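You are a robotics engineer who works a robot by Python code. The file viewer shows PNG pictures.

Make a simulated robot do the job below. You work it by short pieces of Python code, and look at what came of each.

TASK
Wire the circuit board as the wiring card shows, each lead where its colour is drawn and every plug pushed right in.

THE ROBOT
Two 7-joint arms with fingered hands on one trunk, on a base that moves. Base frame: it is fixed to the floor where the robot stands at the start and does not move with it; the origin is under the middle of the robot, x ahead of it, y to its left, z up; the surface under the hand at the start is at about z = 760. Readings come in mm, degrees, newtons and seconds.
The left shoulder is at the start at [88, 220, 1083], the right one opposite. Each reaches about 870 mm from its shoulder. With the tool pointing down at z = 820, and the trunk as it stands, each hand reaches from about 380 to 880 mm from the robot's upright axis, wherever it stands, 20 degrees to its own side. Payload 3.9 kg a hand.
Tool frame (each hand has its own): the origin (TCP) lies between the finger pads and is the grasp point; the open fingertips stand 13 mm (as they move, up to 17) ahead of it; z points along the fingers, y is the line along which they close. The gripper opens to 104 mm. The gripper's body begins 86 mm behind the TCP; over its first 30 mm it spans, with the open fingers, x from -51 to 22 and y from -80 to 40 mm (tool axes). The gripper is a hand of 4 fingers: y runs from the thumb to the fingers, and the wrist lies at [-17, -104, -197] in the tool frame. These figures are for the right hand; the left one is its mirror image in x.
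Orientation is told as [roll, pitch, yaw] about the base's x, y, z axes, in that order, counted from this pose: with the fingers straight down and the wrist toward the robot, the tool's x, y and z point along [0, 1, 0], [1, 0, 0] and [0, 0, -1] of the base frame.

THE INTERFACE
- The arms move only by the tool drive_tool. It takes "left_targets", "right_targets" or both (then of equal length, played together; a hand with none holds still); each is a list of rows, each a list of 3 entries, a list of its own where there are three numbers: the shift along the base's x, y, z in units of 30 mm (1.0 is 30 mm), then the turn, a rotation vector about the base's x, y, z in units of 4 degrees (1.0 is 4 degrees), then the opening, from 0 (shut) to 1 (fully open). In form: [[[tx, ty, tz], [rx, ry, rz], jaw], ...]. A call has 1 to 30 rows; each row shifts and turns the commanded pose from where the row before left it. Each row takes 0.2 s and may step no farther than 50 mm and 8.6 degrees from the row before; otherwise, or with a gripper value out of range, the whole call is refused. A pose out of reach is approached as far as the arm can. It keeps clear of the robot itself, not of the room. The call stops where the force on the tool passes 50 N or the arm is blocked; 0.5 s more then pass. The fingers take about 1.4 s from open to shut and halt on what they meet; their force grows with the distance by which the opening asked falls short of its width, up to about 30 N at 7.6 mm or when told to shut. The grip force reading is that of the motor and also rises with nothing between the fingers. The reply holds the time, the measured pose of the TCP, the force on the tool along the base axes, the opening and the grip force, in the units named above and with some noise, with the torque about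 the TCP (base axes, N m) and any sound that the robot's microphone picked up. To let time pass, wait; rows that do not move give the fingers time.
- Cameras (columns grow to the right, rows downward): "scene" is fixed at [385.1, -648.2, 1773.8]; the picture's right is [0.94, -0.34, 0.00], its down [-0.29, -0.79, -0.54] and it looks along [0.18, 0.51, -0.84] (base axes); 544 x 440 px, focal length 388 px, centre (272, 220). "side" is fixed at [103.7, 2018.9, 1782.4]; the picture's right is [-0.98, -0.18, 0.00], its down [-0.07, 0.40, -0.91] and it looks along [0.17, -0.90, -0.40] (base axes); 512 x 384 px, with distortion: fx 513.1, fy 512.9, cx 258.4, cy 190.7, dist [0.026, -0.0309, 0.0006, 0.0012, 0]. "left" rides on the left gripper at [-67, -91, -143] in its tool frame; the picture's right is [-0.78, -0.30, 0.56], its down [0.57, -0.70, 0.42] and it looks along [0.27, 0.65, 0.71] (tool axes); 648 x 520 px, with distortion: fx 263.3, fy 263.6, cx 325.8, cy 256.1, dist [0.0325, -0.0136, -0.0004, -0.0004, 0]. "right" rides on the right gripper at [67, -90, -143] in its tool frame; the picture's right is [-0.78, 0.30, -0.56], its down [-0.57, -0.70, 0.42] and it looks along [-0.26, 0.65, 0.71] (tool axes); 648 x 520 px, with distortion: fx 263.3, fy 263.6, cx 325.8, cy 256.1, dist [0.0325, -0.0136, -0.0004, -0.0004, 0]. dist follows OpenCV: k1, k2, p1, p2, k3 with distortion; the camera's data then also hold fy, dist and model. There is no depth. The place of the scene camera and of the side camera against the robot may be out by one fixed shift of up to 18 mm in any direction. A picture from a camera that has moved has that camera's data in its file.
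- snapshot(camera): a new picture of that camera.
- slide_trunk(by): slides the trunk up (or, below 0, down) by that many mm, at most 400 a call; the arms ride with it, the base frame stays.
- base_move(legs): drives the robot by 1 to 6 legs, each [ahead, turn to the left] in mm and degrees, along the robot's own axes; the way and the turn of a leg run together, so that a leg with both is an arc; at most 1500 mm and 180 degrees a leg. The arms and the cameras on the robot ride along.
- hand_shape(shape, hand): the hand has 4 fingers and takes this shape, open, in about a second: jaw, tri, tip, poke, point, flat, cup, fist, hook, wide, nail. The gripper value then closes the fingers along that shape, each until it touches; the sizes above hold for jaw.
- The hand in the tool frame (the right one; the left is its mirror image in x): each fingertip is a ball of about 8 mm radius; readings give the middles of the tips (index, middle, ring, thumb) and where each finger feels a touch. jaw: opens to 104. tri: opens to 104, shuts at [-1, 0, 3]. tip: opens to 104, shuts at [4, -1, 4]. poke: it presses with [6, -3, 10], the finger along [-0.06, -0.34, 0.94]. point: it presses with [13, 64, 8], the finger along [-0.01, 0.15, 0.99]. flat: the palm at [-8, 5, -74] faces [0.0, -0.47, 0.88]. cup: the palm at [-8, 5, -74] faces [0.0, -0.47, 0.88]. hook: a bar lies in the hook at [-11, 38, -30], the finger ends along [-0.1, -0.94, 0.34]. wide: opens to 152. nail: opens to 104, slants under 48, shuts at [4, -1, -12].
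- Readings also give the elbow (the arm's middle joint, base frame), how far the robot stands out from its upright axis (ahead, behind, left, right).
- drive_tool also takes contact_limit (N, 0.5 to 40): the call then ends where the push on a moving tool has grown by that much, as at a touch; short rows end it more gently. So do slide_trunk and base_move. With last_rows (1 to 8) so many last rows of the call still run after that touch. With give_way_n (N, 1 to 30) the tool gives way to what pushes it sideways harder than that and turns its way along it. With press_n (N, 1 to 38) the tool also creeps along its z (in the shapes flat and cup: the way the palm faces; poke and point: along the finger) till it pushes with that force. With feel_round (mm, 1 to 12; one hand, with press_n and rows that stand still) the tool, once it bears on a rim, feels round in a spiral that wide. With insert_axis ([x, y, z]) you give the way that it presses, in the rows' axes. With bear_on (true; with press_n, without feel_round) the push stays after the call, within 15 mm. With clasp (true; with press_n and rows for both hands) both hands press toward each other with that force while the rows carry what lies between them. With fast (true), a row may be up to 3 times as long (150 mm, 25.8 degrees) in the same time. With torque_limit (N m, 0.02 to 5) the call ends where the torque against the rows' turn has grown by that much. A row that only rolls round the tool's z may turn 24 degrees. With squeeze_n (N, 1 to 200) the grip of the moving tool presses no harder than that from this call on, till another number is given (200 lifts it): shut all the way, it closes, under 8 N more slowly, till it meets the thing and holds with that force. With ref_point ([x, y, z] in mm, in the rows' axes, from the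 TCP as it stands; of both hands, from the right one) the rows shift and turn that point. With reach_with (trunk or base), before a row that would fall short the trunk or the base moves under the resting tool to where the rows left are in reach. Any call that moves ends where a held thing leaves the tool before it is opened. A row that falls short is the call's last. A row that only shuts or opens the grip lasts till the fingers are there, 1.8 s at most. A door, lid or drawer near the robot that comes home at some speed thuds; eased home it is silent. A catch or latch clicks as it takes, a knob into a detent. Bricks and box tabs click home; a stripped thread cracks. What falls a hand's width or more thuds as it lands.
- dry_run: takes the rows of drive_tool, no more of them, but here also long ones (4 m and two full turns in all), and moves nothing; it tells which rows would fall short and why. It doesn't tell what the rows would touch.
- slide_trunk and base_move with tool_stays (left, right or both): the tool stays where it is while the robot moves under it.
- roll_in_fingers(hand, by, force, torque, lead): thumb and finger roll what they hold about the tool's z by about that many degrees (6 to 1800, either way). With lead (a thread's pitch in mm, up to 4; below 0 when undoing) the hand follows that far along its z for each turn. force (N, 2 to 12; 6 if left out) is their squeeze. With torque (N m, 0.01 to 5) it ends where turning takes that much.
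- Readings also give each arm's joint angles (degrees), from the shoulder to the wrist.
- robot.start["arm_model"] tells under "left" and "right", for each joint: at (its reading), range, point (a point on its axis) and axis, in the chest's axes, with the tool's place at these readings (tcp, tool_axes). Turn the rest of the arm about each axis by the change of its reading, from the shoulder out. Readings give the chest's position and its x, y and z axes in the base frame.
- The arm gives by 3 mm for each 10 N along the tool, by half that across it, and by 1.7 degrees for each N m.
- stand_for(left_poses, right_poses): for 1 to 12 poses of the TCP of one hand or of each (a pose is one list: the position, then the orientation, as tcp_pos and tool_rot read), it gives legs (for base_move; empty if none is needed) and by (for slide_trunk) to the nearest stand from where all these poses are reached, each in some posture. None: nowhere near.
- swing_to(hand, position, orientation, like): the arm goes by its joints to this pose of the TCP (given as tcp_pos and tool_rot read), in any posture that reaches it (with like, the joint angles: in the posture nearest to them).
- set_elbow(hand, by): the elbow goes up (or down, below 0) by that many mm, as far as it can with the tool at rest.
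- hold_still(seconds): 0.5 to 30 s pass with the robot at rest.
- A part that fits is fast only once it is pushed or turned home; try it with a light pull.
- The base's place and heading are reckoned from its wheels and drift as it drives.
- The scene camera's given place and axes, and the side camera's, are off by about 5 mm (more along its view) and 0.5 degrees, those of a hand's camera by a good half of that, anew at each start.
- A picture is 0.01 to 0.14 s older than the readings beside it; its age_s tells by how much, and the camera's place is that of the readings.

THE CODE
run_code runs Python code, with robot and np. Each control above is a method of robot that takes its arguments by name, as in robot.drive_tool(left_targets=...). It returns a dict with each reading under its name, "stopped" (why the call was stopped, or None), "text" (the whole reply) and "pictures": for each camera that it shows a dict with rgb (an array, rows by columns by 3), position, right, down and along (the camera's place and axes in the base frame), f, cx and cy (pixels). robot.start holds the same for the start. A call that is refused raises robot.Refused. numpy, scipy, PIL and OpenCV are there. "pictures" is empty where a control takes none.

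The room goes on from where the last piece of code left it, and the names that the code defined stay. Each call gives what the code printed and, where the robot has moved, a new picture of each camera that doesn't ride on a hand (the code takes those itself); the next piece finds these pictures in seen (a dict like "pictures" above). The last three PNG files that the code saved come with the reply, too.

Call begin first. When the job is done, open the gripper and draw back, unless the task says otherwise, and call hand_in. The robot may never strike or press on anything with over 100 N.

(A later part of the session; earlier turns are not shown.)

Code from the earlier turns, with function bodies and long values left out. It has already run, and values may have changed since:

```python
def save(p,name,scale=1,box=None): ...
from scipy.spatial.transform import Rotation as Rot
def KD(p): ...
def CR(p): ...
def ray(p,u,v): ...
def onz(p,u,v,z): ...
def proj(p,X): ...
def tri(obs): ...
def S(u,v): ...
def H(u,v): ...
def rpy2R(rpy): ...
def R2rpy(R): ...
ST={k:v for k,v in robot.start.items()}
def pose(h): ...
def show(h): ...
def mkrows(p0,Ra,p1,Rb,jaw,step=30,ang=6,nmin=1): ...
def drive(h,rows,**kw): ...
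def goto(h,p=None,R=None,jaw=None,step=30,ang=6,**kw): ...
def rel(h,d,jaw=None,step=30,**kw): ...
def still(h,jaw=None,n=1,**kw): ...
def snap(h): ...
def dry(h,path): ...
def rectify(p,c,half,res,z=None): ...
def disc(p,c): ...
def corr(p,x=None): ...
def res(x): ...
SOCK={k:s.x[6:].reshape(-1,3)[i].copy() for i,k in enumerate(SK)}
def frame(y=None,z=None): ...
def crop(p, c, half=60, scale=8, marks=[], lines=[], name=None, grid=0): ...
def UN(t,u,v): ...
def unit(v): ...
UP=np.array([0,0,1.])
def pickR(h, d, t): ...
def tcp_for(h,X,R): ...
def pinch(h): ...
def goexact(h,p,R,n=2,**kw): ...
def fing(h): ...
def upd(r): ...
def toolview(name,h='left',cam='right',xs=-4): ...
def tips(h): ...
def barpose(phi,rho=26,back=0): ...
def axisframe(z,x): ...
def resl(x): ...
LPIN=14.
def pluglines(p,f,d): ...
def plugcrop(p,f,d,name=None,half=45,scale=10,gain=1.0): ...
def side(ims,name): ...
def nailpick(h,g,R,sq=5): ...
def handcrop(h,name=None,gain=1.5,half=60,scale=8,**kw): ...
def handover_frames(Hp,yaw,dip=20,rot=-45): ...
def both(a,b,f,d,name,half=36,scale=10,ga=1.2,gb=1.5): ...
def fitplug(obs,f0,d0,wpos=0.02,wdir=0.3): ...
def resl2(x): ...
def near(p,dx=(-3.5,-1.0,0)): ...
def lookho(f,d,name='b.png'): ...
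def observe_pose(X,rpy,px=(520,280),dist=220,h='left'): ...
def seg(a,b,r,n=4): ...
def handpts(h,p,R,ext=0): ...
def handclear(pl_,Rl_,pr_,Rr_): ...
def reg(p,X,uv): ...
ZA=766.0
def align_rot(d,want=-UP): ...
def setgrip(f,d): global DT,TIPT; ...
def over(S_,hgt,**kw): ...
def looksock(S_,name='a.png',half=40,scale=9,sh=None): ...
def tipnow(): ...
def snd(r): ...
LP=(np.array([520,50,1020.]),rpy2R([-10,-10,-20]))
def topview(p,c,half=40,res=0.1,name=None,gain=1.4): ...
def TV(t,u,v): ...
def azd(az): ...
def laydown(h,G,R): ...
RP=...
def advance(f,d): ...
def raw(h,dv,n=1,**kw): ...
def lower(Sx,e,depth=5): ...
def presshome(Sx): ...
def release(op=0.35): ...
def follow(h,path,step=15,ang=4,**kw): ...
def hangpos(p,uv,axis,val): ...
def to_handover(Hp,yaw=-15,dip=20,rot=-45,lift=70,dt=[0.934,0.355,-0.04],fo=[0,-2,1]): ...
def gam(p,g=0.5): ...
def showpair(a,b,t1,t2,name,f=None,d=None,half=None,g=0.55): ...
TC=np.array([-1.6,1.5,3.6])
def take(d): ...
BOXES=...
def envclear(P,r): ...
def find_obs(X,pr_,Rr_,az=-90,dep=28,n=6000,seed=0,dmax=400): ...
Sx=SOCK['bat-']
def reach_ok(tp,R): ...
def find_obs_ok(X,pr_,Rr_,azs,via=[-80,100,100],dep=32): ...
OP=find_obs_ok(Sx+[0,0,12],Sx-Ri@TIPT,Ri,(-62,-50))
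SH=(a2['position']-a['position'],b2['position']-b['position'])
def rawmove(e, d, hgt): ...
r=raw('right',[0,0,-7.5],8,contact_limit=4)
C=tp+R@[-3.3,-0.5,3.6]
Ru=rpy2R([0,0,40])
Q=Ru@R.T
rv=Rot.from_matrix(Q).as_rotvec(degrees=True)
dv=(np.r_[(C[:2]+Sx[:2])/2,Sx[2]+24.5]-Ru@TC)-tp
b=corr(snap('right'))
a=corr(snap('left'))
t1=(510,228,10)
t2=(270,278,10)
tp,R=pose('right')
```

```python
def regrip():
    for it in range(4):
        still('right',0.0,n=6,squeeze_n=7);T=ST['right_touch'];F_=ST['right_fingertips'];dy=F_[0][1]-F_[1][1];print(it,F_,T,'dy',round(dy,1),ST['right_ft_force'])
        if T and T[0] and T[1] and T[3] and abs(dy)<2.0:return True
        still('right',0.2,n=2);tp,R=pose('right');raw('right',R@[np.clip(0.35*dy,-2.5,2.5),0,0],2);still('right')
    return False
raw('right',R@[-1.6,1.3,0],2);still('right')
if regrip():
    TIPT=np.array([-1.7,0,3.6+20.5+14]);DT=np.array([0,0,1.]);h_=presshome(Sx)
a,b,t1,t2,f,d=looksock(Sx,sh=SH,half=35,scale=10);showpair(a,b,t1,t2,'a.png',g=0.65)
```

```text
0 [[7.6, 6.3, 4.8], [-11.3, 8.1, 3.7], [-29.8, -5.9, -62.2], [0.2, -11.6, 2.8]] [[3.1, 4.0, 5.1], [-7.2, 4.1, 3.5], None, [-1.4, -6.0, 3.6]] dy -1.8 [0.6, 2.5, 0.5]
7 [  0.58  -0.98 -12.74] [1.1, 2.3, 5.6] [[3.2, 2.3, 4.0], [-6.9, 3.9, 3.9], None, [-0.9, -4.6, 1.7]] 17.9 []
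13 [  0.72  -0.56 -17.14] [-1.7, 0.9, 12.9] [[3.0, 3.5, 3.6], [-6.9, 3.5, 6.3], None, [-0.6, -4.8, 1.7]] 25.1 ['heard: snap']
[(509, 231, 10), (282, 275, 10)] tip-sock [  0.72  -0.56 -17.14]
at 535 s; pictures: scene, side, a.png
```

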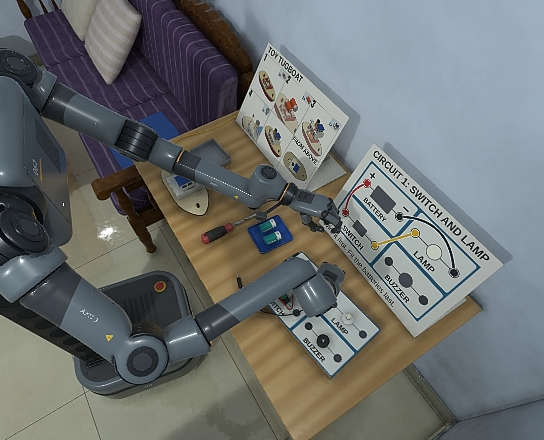

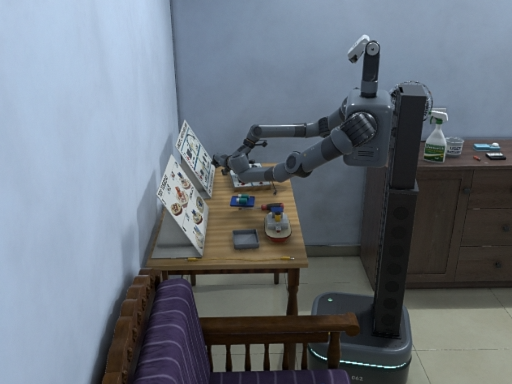

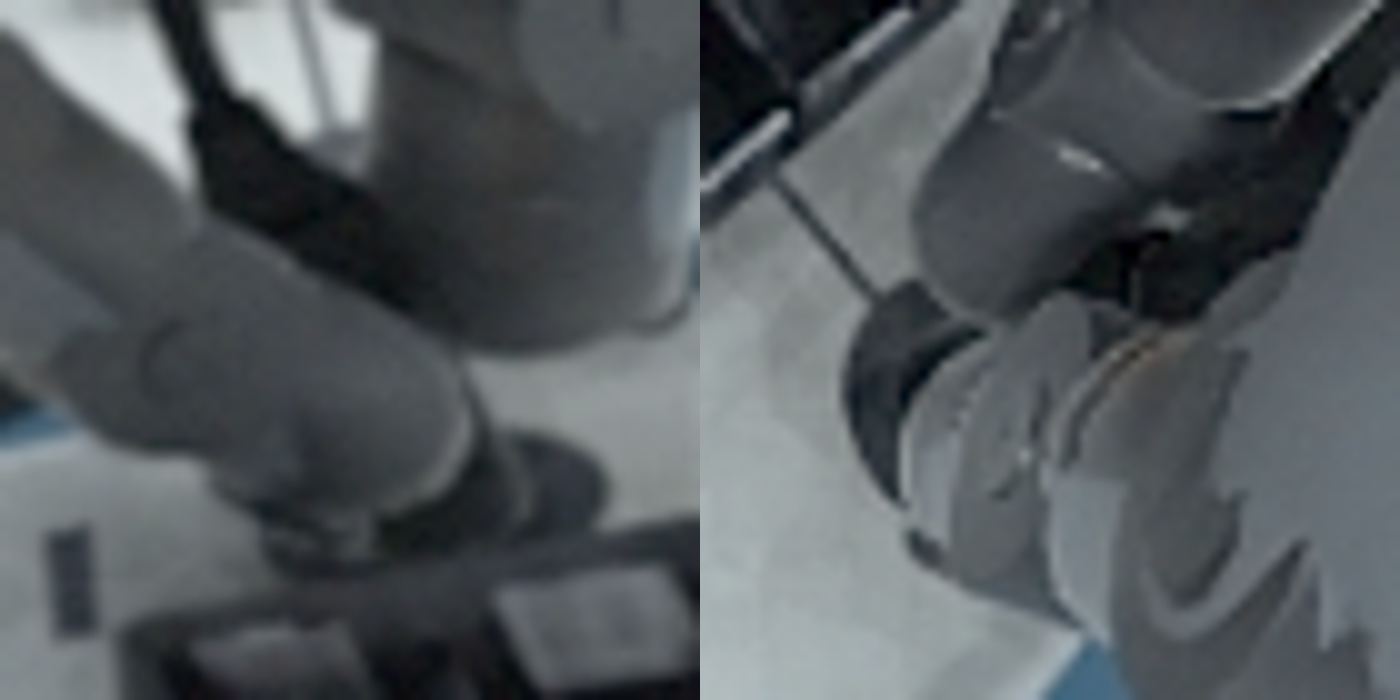

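```python
release(0.25)
a=corr(snap('left'));save(a,'a.png',2)
goto('left',OP[0]+[-80,100,100],OP[1]);goto('left',*LP)
rel('right',[0,0,40]);goto('right',[470,-330,950],rpy2R([0,0,0]));upd(robot.hand_shape(shape='nail',hand='right'));still('right',0.25,n=3)
b=corr(snap('right'));save(b,'b.png',2);save(snap('scene'),'s.png',4,(170,220,400,420))
```

```text
None [0.4, -0.4, 0.0]
None [0.2, 0.2, 0.5]
at 552 s; pictures: scene, side, a.png, b.png, s.png
```

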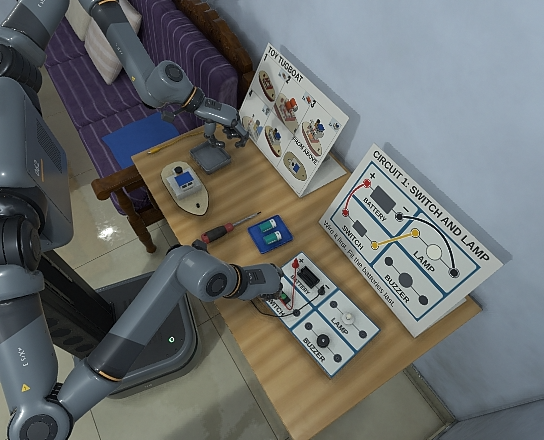

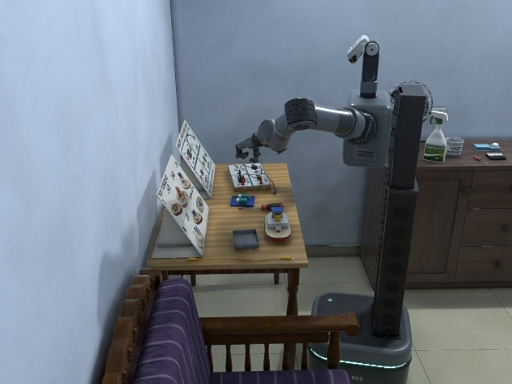

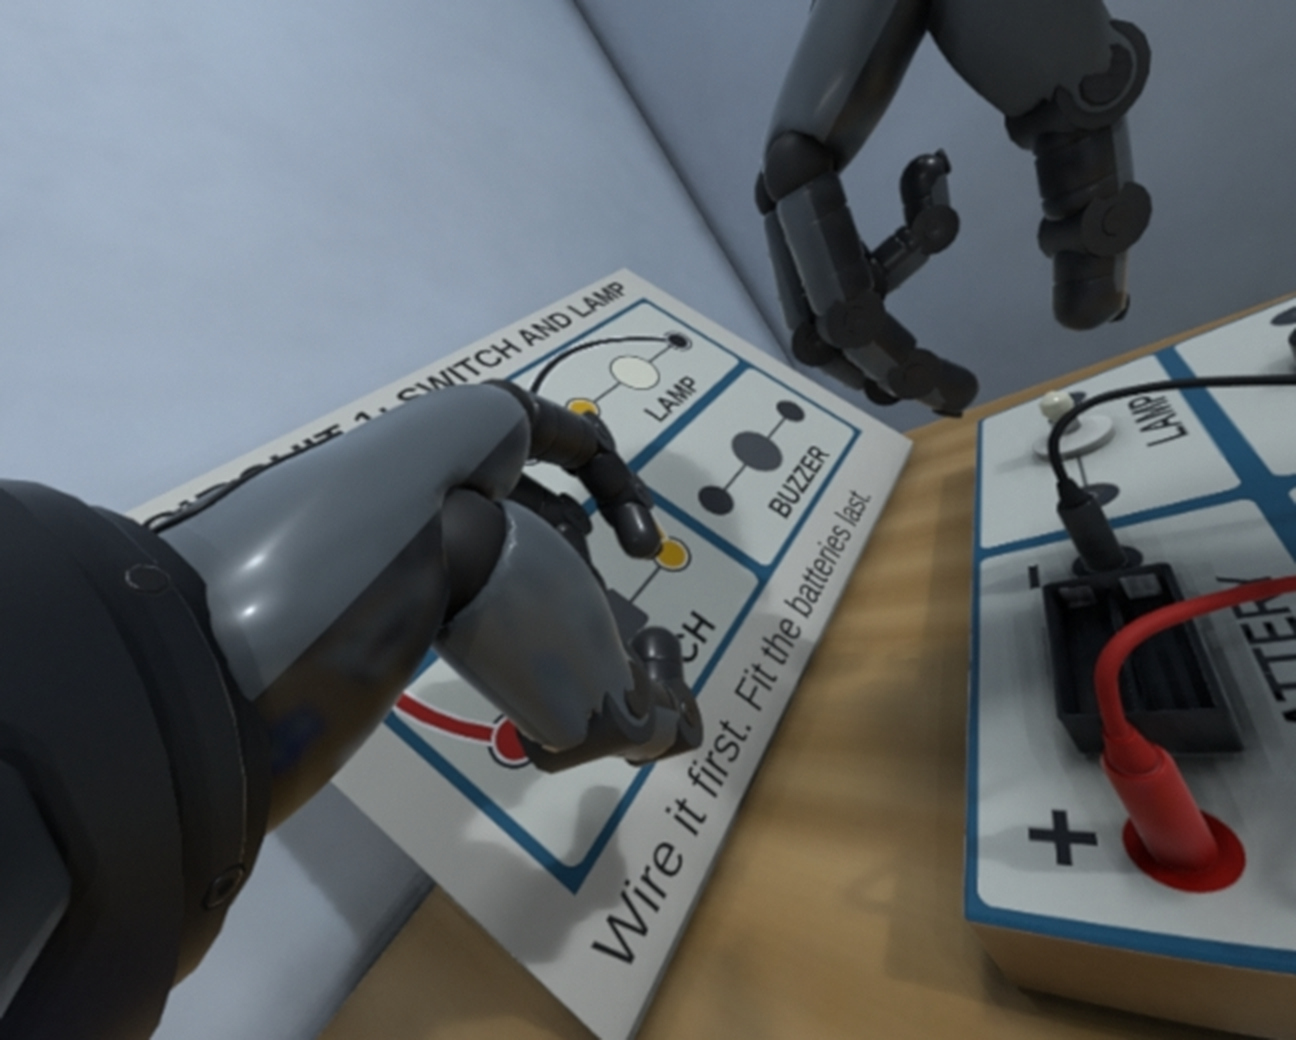

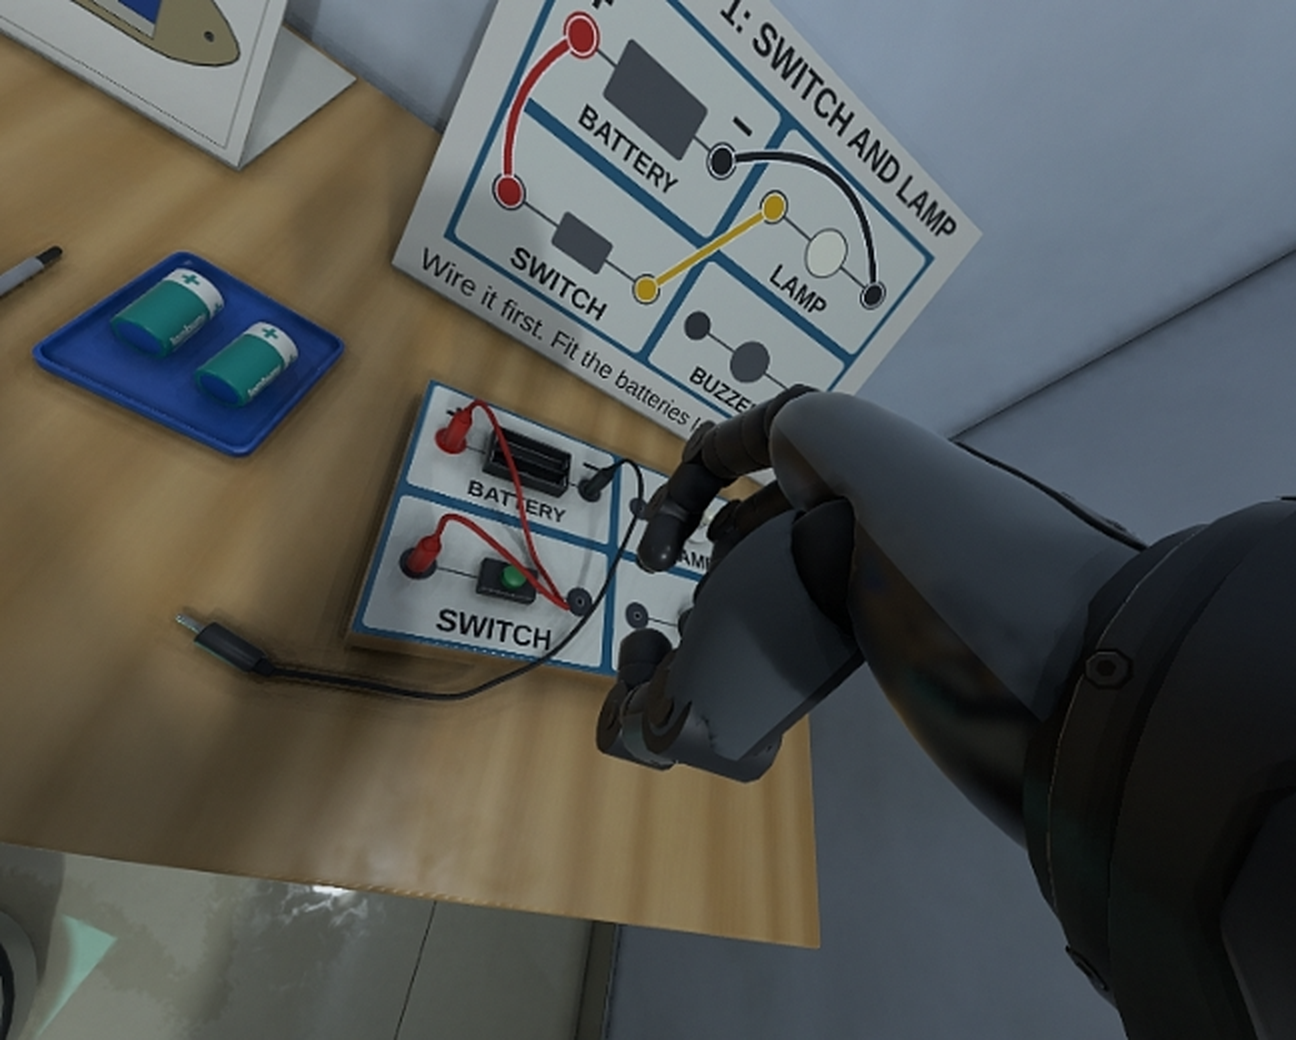

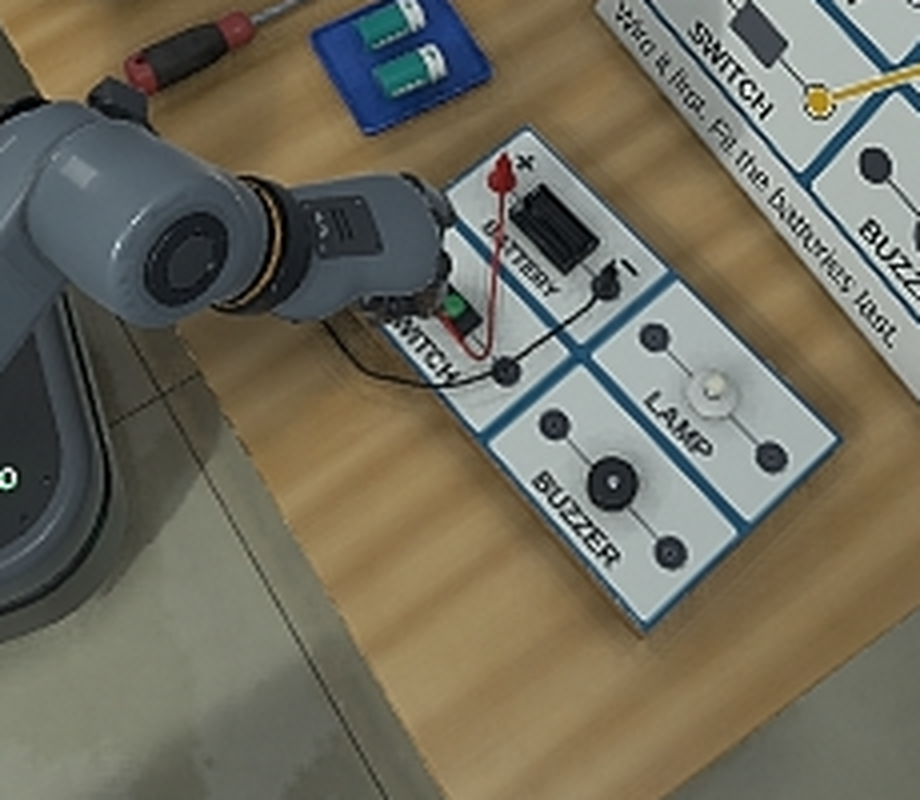

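```python
tip=onz(b,*H(177,618),ZA);bk=onz(b,*H(253,662),ZA);d=unit(tip-bk);f=tip-LPIN*d;print(tip,bk,d)
goto('right',*RP);upd(robot.hand_shape(shape='tri',hand='right'));still('right',0.3,n=3)
Rl=pickR('left',d,-0.01)
goto('left',tcp_for('left',f+d*25+[0,0,130],Rl),Rl,jaw=0.25);goexact('left',tcp_for('left',f+d*18+[0,0,32],Rl),Rl);still('left');show('left')
a=corr(snap('left'));im,tv=topview(a,f-7*d,name='a.png');print(tv)
```

```text
[ 441.84 -188.05  766.  ] [ 439.85 -226.44  766.  ] [0.05 1.   0.  ]
left stop: None | pos [445.2, -174.9, 785.4] rot [-0.9, -3.0, 13.8] F [-0.1, -0.6, 0.2] M [0.01, -0.01, 0.02] w 27.3 gf 0.1 
   q [81.4, -2.0, -112.3, 84.7, 43.6, -79.7, 137.5] elb [347.4, 115.8, 1156.6] t 561.2
(np.float64(480.75640140352283), np.float64(-169.02027679067498), 0.1)
at 561 s; pictures: scene, side, a.png
```

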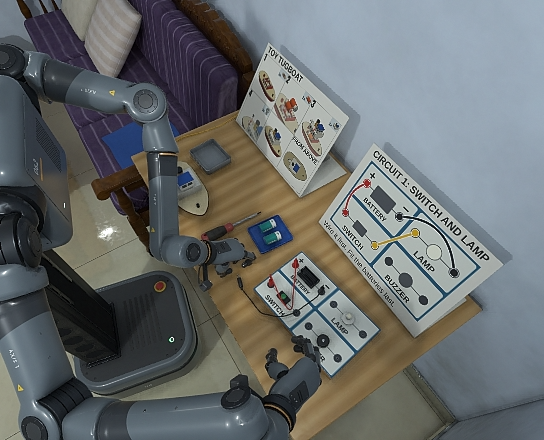

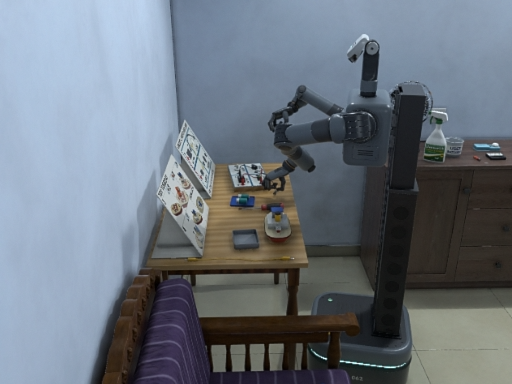

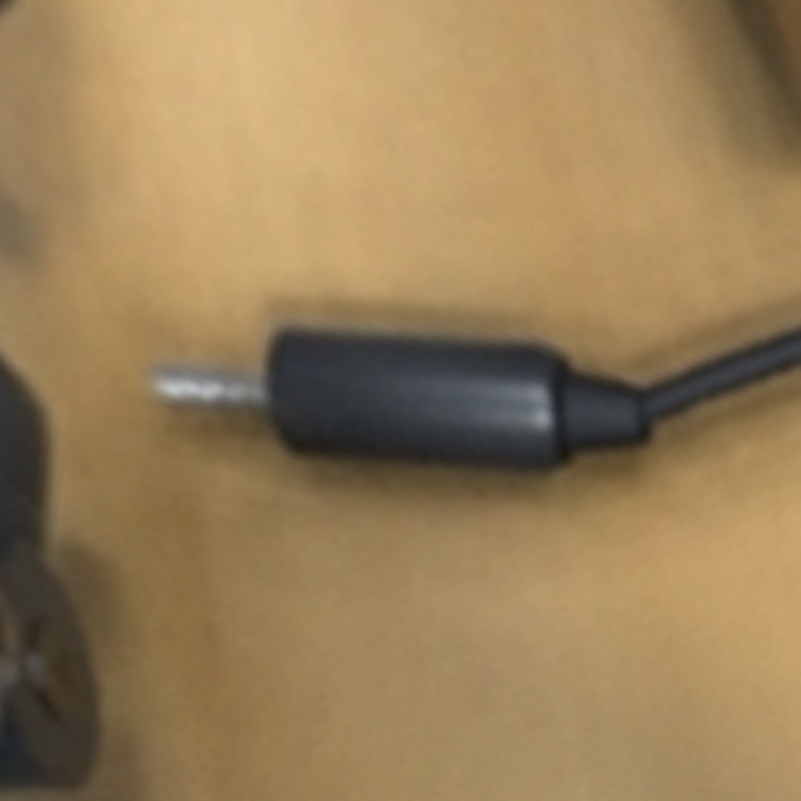

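```python
f=TV(tv,285,391);bk=TV(tv,562,409);d=unit(f-bk);g=f-7*d;Rl=pickR('left',d,-0.01)
goexact('left',tcp_for('left',g+[0,0,20],Rl),Rl,contact_limit=3)
r=nailpick('left',g,Rl);a,im0,t=handcrop('left','a.png')
TC=np.array([-1.3,1.5,3.6]);GR=23.5
if not r['stopped']:
    f,d,a,b,t1,t2=to_handover(np.array([478,-230,960.]),fo=[0,-2,2])
    t1=(t1[0]+16,t1[1]+18,11);t2=(t2[0]+18,t2[1]+18,11);print(t1,t2);showpair(a,b,t1,t2,'b.png',half=32)
```

```text
left stop: None | pos [443.0, -198.1, 755.8] rot [-0.9, -2.8, 12.7] F [-1.1, -0.3, 4.5] M [-0.03, 0.1, 0.01] w 27.4 gf 0.1 
   q [65.2, -6.0, -104.8, 72.6, 29.4, -82.6, 126.4] elb [316.0, 119.7, 1083.0] t 566.7
  tips [-8.7, 20.0, -12.0] [0.4, -22.0, -13.3] touch [None, None, None, [-3.0, -23.2, -4.5]] world [None, None, None, [420.8, -206.1, 759.2]]
left stop: None | pos [442.9, -199.9, 754.6] rot [-1.0, -2.9, 12.8] F [-0.7, 0.1, 3.7] M [-0.03, 0.01, 0.05] w 7.0 gf 5.0 
   q [65.1, -6.1, -104.9, 72.5, 29.4, -82.6, 126.4] elb [316.0, 119.7, 1083.0] t 569.7
  tips [-8.1, 8.2, -12.4] [-0.1, -14.0, -13.9] touch [[-5.3, 2.1, -12.3], None, None, [-2.4, -10.6, -9.9]] world [[445.5, -204.5, 767.1], None, None, [432.6, -204.5, 764.0]]
left stop: None | pos [442.2, -198.0, 770.2] rot [-1.0, -2.9, 12.7] F [0.4, 0.2, -0.1] M [0.03, 0.02, 0.01] w 6.3 gf 5.2 
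   q [63.4, -4.6, -101.1, 75.0, 26.6, -85.6, 123.7] elb [315.4, 126.4, 1075.0] t 570.5
  tips [-8.1, 8.2, -12.4] [-0.1, -14.0, -13.9] touch [[-6.3, 1.7, -12.3], None, None, [-1.6, -7.3, -12.3]] world [[444.6, -203.7, 782.7], None, None, [434.8, -201.1, 782.1]]
left stop: None | pos [480.0, -229.6, 945.5] rot [-20.0, 2.8, 1.5] F [-0.6, 0.4, 0.5] M [-0.02, -0.01, -0.03] w 6.3 gf 5.0 
   q [69.6, 13.3, -81.0, 98.9, 29.9, -77.0, 113.5] elb [357.0, 200.8, 1130.4] t 574.0
  tips [-8.1, 8.2, -12.4] [-0.1, -14.0, -13.9] touch [[-6.0, 1.4, -12.0], None, None, [-2.6, -7.7, -11.5]] world [[482.1, -231.1, 958.7], None, None, [472.8, -228.3, 957.6]]
right stop: None | pos [456.0, -282.7, 975.1] rot [65.7, -43.7, -2.3] F [-0.4, -0.2, -0.5] M [-0.02, -0.01, 0.03] w 30.1 gf 0.1 
   q [-14.0, 11.3, 31.4, 112.3, 113.3, -71.8, -34.3] elb [18.6, -295.8, 945.3] t 578.1
(287, 247, 7) (240, 274, 7)
(303, 265, 11) (258, 292, 11)
at 578 s; pictures: scene, side, a.png, b.png
```

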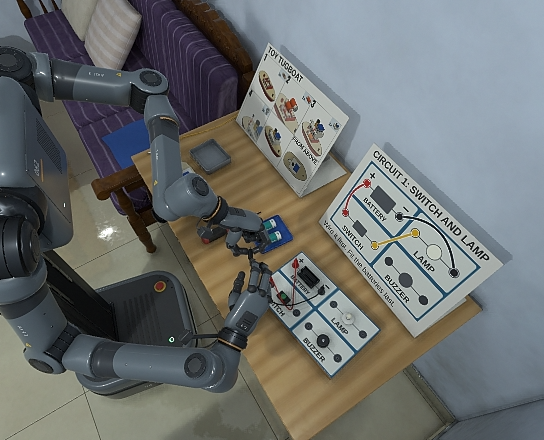

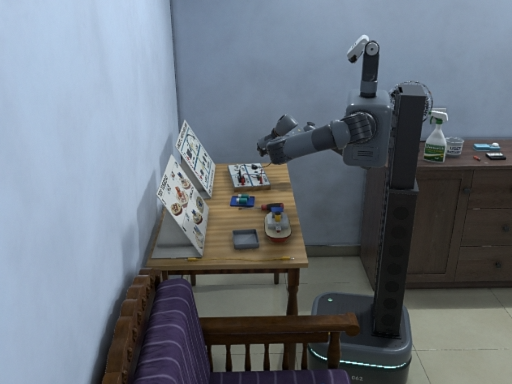

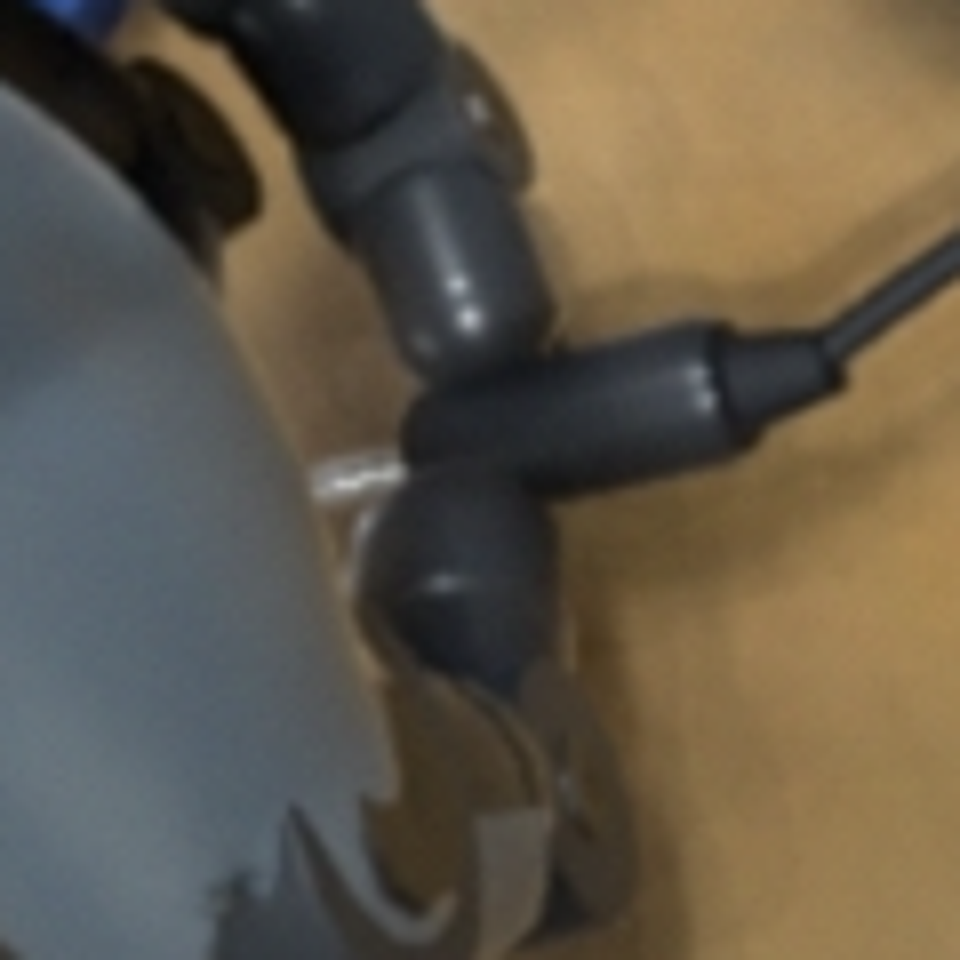

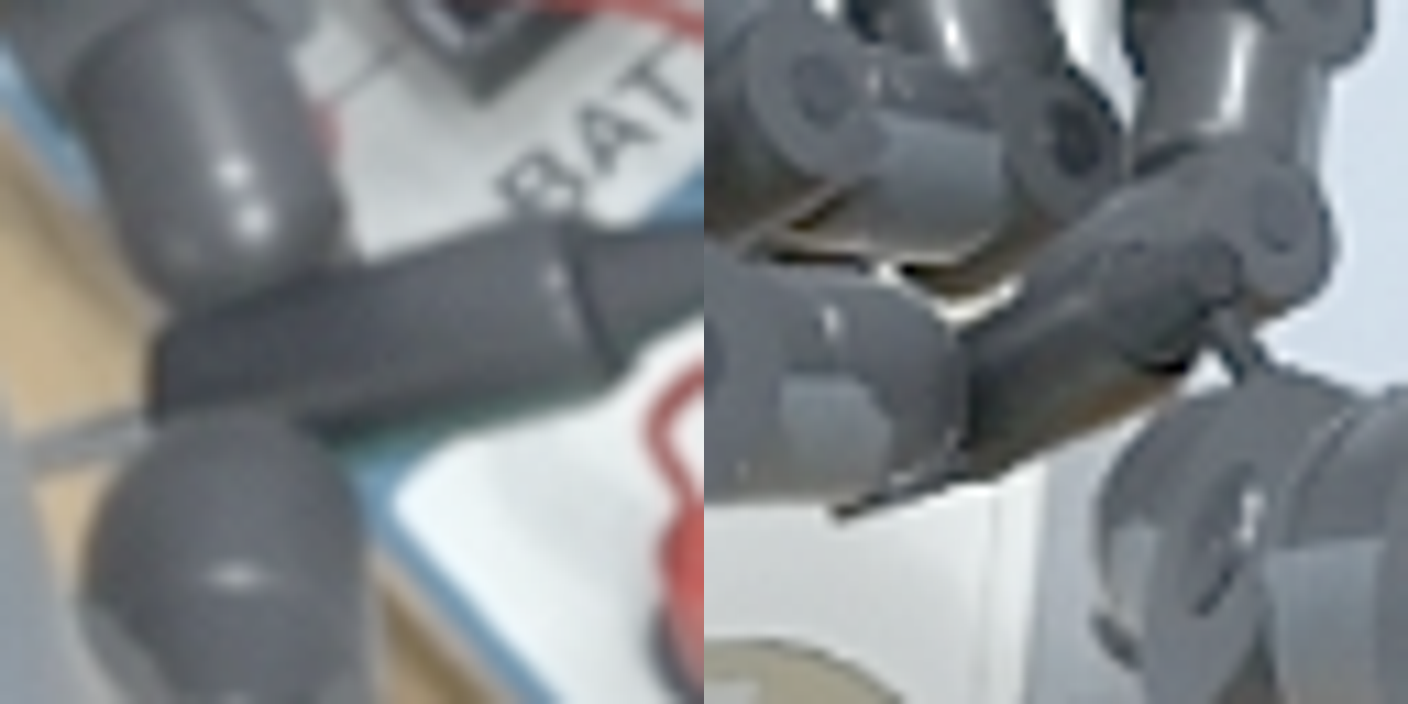

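```python
import inspect
obs=[(a,'back',UN(t1,585,302)),(a,'front',UN(t1,183,425)),(a,'edge',UN(t1,370,262)),(a,'edge',UN(t1,400,452)),
(b,'back',UN(t2,455,300)),(b,'edge',UN(t2,300,475)),(b,'edge',UN(t2,450,395)),(b,'edge',UN(t2,265,330))]
f1,d1=fitplug(obs,f,d,wdir=2);print(f1,d1,f,d)
showpair(a,b,t1,t2,'fit.png',f1,d1)
```

```text
res [ 0.3  0.4  0.2 -0.   0.2  0.  -0.5 -0.6  0.  -0.1 -0.5 -0.5 -0.2 -0.6]
[ 478.2  -225.26  954.4 ] [ 0.25  0.9  -0.34] [ 479.35 -224.71  955.11] [ 0.32  0.9  -0.3 ]
at 578 s; pictures: fit.png
```

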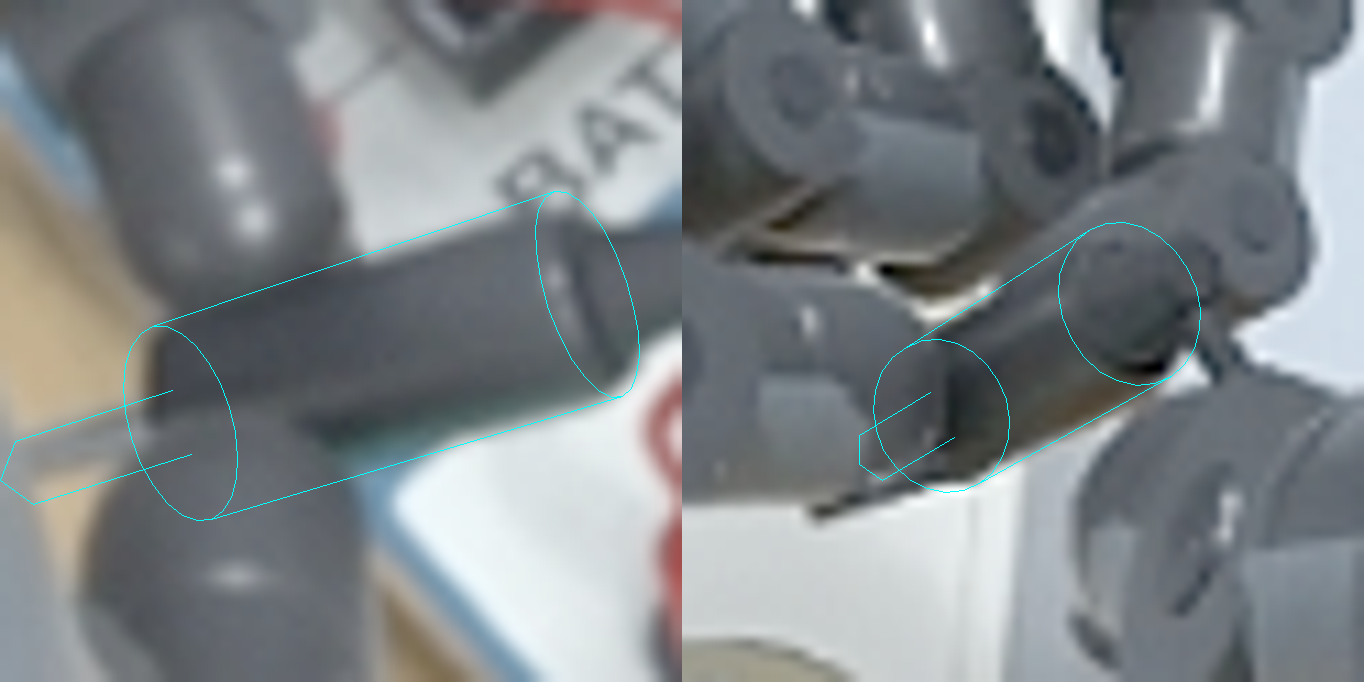

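```python
f,d=f1,d1
a,b,t1,t2=advance(f,d)
showpair(a,b,t1,t2,'b.png',f,d,half=50)
```

```text
right stop: None | pos [469.8, -251.5, 963.2] rot [62.2, -41.6, 3.9] F [-1.1, -0.4, -0.2] M [0.0, 0.04, 0.0] w 28.0 gf 0.0 
   q [-12.0, 12.4, 26.2, 112.0, 108.9, -70.8, -33.4] elb [32.2, -299.6, 942.3] t 581.9
  tips [8.9, 22.4, 3.9] [0.1, -22.9, 3.0] touch None world []
  tips [-8.4, 7.2, -12.0] [-1.6, -14.6, -14.3] touch [[-6.2, 1.6, -11.9], None, None, [-3.6, -7.9, -11.9]] world [[481.9, -231.1, 957.9], None, None, [472.3, -228.9, 957.5]]
front in tool [ 0.15  1.76 28.87]
[array([-6.2 , 11.06, 22.79]), array([10.74, -4.41, 22.99])]
(288, 247, 7) (262, 260, 7)
at 582 s; pictures: scene, side, b.png
```

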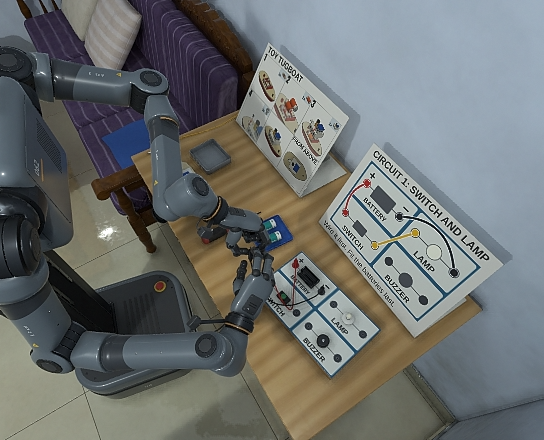

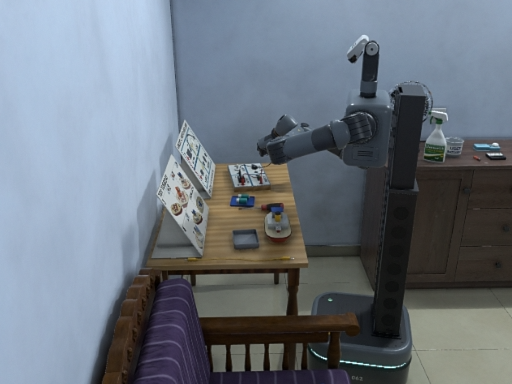

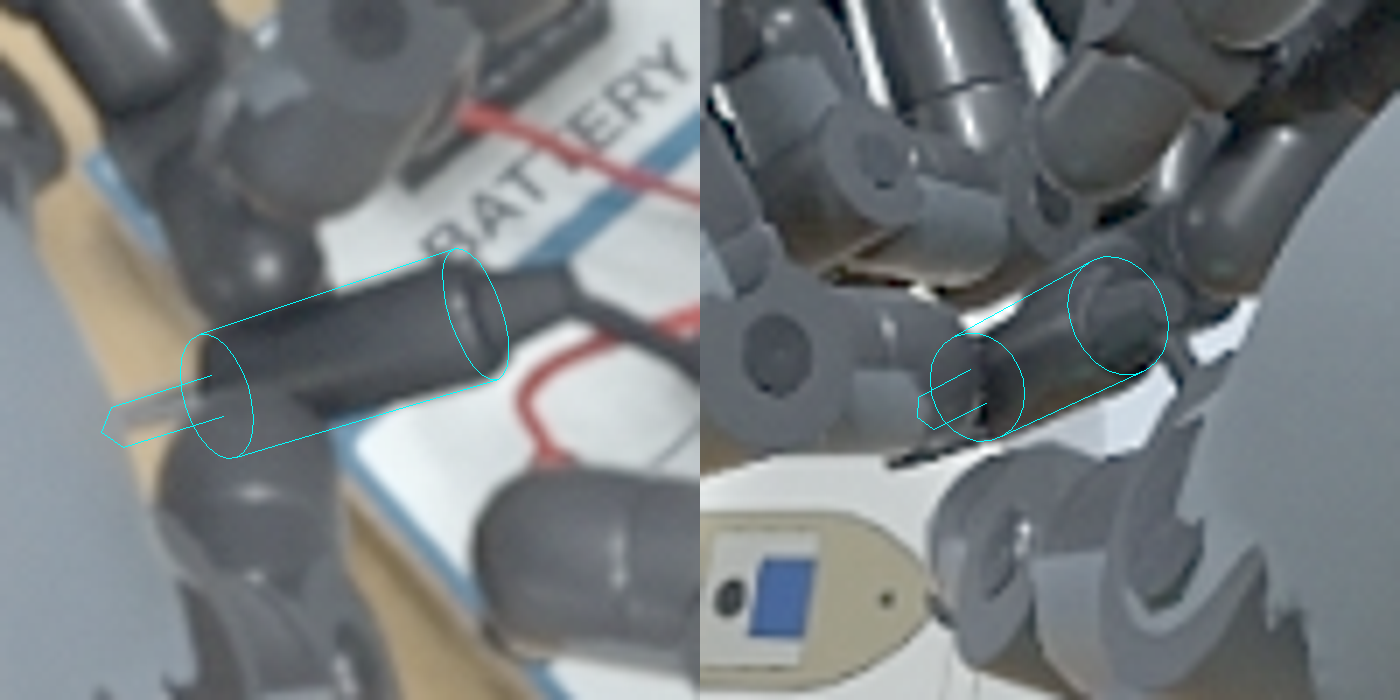

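```python
tp,R=pose('right');raw('right',R@[1.5,0,1.0],2,contact_limit=3);still('right')
ok=take(d);print(ok)
b=corr(snap('right'));a=corr(snap('left'))
tp,R=pose('right');dd=R@np.array([0,0,1.]);ff=tp+R@np.array([-2,-1,27.])
i1,t1=crop(gam(a,0.6),proj(a,ff-dd*10)[0],50,7,lines=pluglines(a,ff,dd));i2,t2=crop(gam(b,0.6),proj(b,ff-dd*10)[0],50,7,lines=pluglines(b,ff,dd));side([i1,i2],'b.png');print(t1,t2)
save(a,'l.png')
```

```text
0 [[7.4, 6.5, 4.9], [-11.3, 8.1, 3.9], [-29.6, -6.4, -62.5], [-0.1, -11.7, 3.2]] [[3.0, 2.2, 5.1], [-7.7, 4.9, 5.1], None, [0.0, -4.8, 2.4]] dy -1.6 [-1.0, -0.7, 1.0]
  tips [-8.4, 7.2, -12.0] [0.2, -15.2, -14.0] touch [[-5.7, 1.8, -12.5], None, None, [-2.4, -9.2, -11.8]] world [[482.1, -230.3, 958.3], None, None, [470.9, -227.7, 957.0]]
[[7.2, 5.4, 5.2], [-11.3, 8.1, 3.9], [-29.8, -5.4, -63.9], [0.0, -10.8, 2.8]] [[2.7, 3.2, 4.4], [-6.8, 4.4, 3.8], None, [-1.1, -4.8, 2.9]]
right stop: None | pos [469.4, -249.0, 966.1] rot [62.0, -41.7, 3.8] F [0.2, 0.0, -0.5] M [-0.03, 0.01, 0.0] w 0.0 gf 9.2 
   q [-12.4, 12.2, 26.1, 112.8, 108.7, -70.6, -33.0] elb [28.1, -296.3, 945.9] t 590.9
[[6.7, 2.1, 4.2], [-11.3, 8.1, 3.9], [-29.8, -5.4, -63.9], [1.0, -9.2, 1.8]] [[3.1, 3.0, 6.2], [-7.6, 5.8, 3.1], None, [0.2, -2.9, 2.8]]
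True
(384, 235, 7) (263, 263, 7)
at 591 s; pictures: scene, side, b.png, l.png
```

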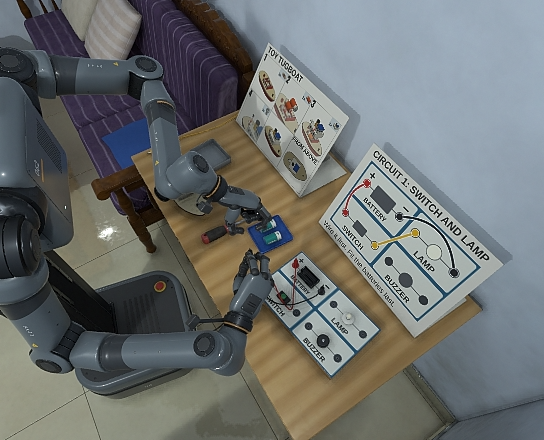

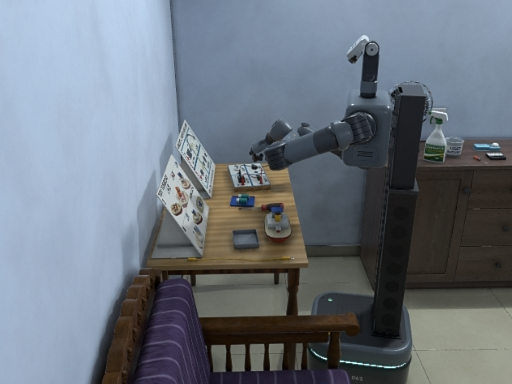

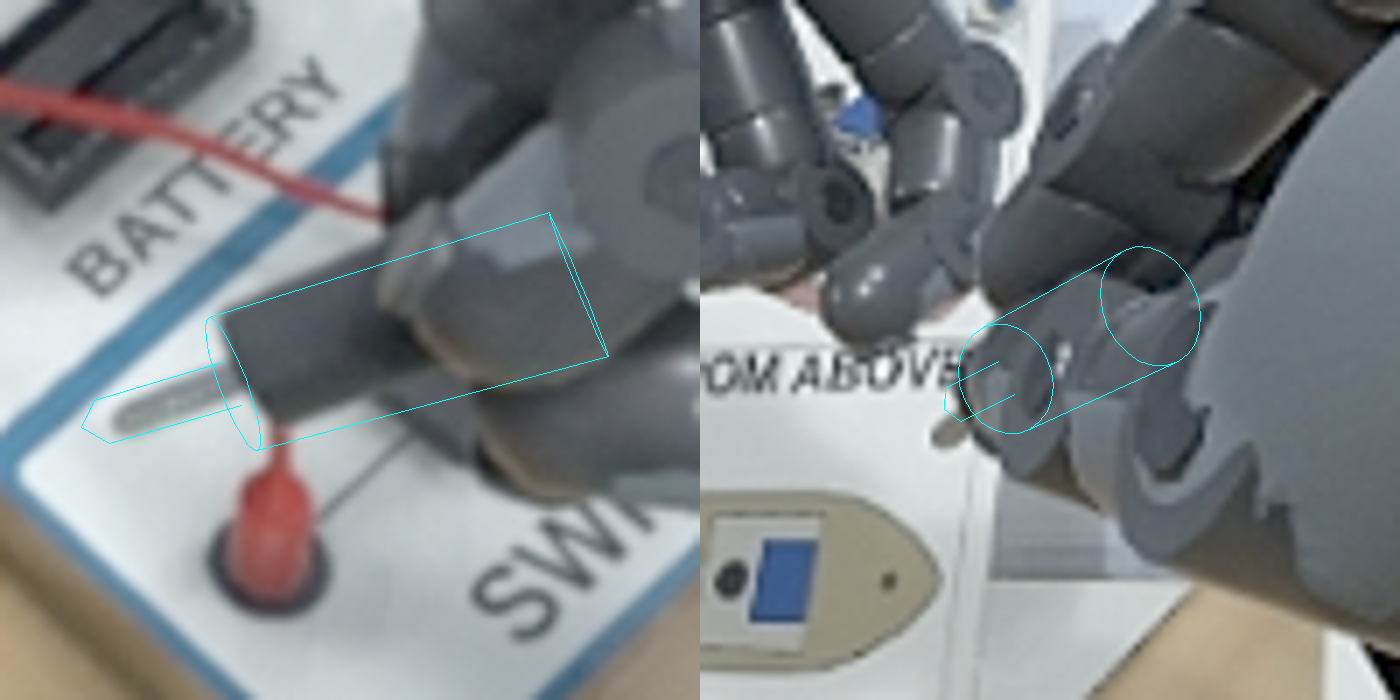

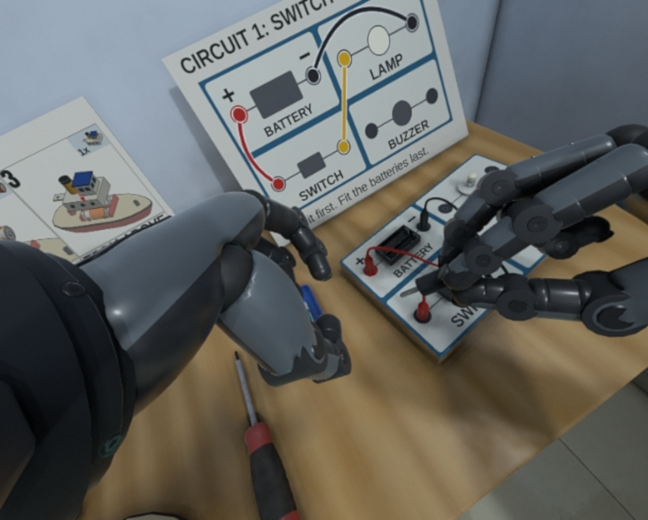

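```python
obs=[(a,'tip',UN(t1,112,420)),(a,'front',UN(t1,248,368)),(a,'edge',UN(t1,300,274)),(a,'edge',UN(t1,340,400)),(a,'edge',UN(t1,370,243)),(a,'axis',UN(t1,200,385)),
(b,'tip',UN(t2,240,440)),(b,'edge',UN(t2,300,473))]
f,d=fitplug(obs,ff,dd,wdir=2);setgrip(f,d);print(TIPT,DT)
print(BOXES)
Sx=SOCK['lampR'];print(Sx)
for yw in (0,20,40,60):
    Ri=rpy2R([0,0,yw]);print(yw,dry('right',[(Sx+[0,0,130]-Ri@TIPT,Ri),(Sx-Ri@TIPT-[0,0,15],Ri)])['text'][:200])
```

```text
res [-1.2 -1.  -0.3 -0.  -0.2  0.  -0.3 -0.5 -0.4 -0.6 -0.3  1.   1.8 -0. ]
[-3.8 -2.9 39.9] [ 0.19 -0.09  0.98]
[([470, -540, 760], [745, -190, 822]), ([540, -150, 760], [670, -20, 795]), ([300, 30, 760], [440, 300, 880]), ([380, -70, 760], [600, 30, 795]), ([500, -330, 760], [615, -215, 872])]
[ 687.65 -465.08  791.02]
0 every row is in reach
right fingertips at the last pose, as now bent (base frame): [[693.0, -454.0, 811.0], [699.0, -472.0, 811.0], [685.0, -492.0, 879.0], [681.0, -460.0, 813.0]]
20 every row is in reach
right fingertips at the last pose, as now bent (base frame): [[689.0, -453.0, 811.0], [700.0, -468.0, 811.0], [695.0, -491.0, 879.0], [680.0, -463.0, 813.0]]
40 right hand would fall short: row 2 (row 2: the arm is stretched; short by 43.0 mm and 0.0 degrees; the last pose is in reach with the trunk moved by -50.0 mm; with reach_with the robot looks for a pla
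60 right hand would fall short: row 1, 2 (row 1: the arm is stretched; short by 24.0 mm and 6.0 degrees; no clear posture reaches the last pose from here; it does with the base 100.0 mm ahead and 0.0 to
at 591 s; pictures: scene, side
```

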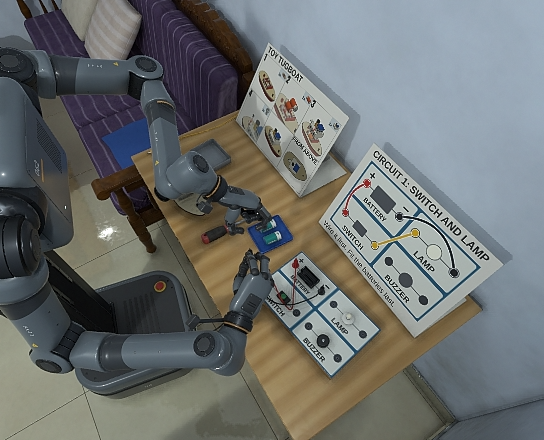

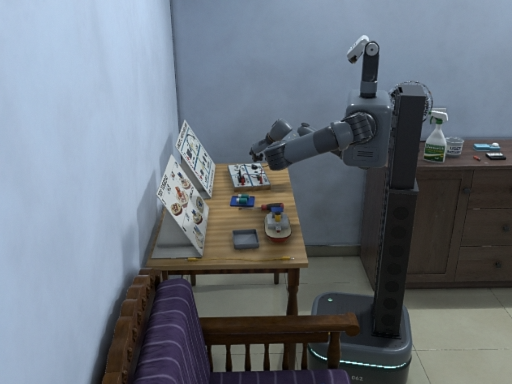

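```python
Ri=rpy2R([0,0,15]);TI=np.array([-2,-1,41.])
BOXES.append(([610,-370,760],[660,-300,880]))
for az in (-75,-65,-55,-45,-35):
  for dep in (28,36):
    os_=find_obs(Sx+[0,0,12],Sx-Ri@TI,Ri,az=az,dep=dep)
    for o in os_[:2]:
        OP=(o[2],rpy2R(o[1]));tx=dry('left',[(OP[0]+[-80,100,100],OP[1]),OP])['text'].split('\n')[0]
        print(az,dep,o,tx[:60])
```

```text
-75 28 (441, array([-56.17, -21.96,   3.58]), array([ 706.67, -223.12,  905.27]), 392, (510, 390), 33, 196, array([ 0.32, -0.81, -0.5 ])) left hand would fall short: row 2 (row 2: the arm would meet
-75 28 (442, array([-37.22, -31.59,  -9.09]), array([ 709.63, -201.53,  903.87]), 395, (562, 323), 46, 211, array([ 0.33, -0.82, -0.47])) every row is in reach
-75 36 (440, array([-52.74, -10.16,  -0.28]), array([ 690.46, -264.33,  928.09]), 388, (450, 366), 49, 148, array([ 0.29, -0.71, -0.64])) every row is in reach
-75 36 (440, array([-37.33,  -5.82, -13.07]), array([ 672.51, -198.03,  858.5 ]), 399, (503, 239), 25, 215, array([ 0.28, -0.81, -0.51])) every row is in reach
-65 28 (392, array([-34.64, -28.02,  -7.05]), array([ 702.93, -227.27,  892.74]), 366, (555, 313), 25, 185, array([ 0.37, -0.78, -0.51])) every row is in reach
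-65 28 (404, array([ -3.78, -36.66, -37.36]), array([ 705.52, -220.16,  908.54]), 374, (542, 226), 45, 184, array([ 0.4 , -0.8 , -0.45])) every row is in reach
-65 36 (404, array([-12.73,  -2.13, -18.55]), array([ 666.34, -198.2 ,  885.61]), 377, (524, 161), 32, 176, array([ 0.33, -0.71, -0.62])) every row is in reach
-65 36 (404, array([ -3.78, -36.66, -37.36]), array([ 716.67, -244.12,  952.62]), 374, (564, 271), 76, 165, array([ 0.37, -0.73, -0.57])) every row is in reach
-55 28 (405, array([  0.69, -49.24, -40.65]), array([ 682.08, -273.02,  966.05]), 361, (561, 321), 62, 133, array([ 0.5 , -0.69, -0.52])) every row is in reach
-55 28 (410, array([  2.42, -49.78, -44.02]), array([ 706.31, -255.47,  946.61]), 355, (577, 290), 59, 155, array([ 0.43, -0.77, -0.46])) left hand would fall short: row 2 (row 2: joint 7 at its end
-55 36 (372, array([  3.75, -31.08, -33.26]), array([ 690.97, -261.56,  911.46]), 332, (537, 218), 29, 141, array([ 0.5 , -0.67, -0.54])) every row is in reach
-55 36 (380, array([-28.19, -25.82,  -4.02]), array([ 694.1 , -243.75,  907.41]), 351, (565, 314), 27, 155, array([ 0.42, -0.69, -0.59])) every row is in reach
-45 28 (401, array([-39.32, -49.87,  -0.62]), array([ 660.87, -292.07,  964.53]), 353, (524, 431), 47, 109, array([ 0.58, -0.61, -0.54])) every row is in reach
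-45 28 (403, array([-27.15, -49.55,  -8.19]), array([ 658.27, -325.33,  964.96]), 334, (513, 415), 45, 78, array([ 0.63, -0.52, -0.58])) every row is in reach
-45 36 (354, array([-14.97, -38.86, -13.58]), array([ 681.79, -292.98,  937.46]), 326, (552, 332), 34, 114, array([ 0.55, -0.57, -0.61])) every row is in reach
-45 36 (374, array([-12.45, -34.83, -23.76]), array([ 672.81, -295.74,  932.65]), 341, (505, 305), 36, 118, array([ 0.53, -0.6 , -0.6 ])) every row is in reach
-35 28 (398, array([-24.58, -49.72,  -3.53]), array([ 638.26, -276.83,  939.45]), 349, (550, 360), 28, 118, array([ 0.66, -0.57, -0.48])) every row is in reach
-35 28 (401, array([-39.32, -49.87,  -0.62]), array([ 622.68, -336.91,  964.81]), 353, (456, 425), 50, 59, array([ 0.69, -0.48, -0.54])) left hand would fall short: row 2 (row 2: the arm would meet
-35 36 (372, array([  3.61, -23.68,  -8.91]), array([ 623.46, -276.24,  919.19]), 329, (540, 212), 32, 96, array([ 0.66, -0.41, -0.63])) every row is in reach
-35 36 (373, array([ -6.99, -38.63, -18.51]), array([ 662.42, -296.66,  931.95]), 327, (534, 301), 29, 107, array([ 0.61, -0.54, -0.58])) every row is in reach
at 591 s; pictures: scene, side
```

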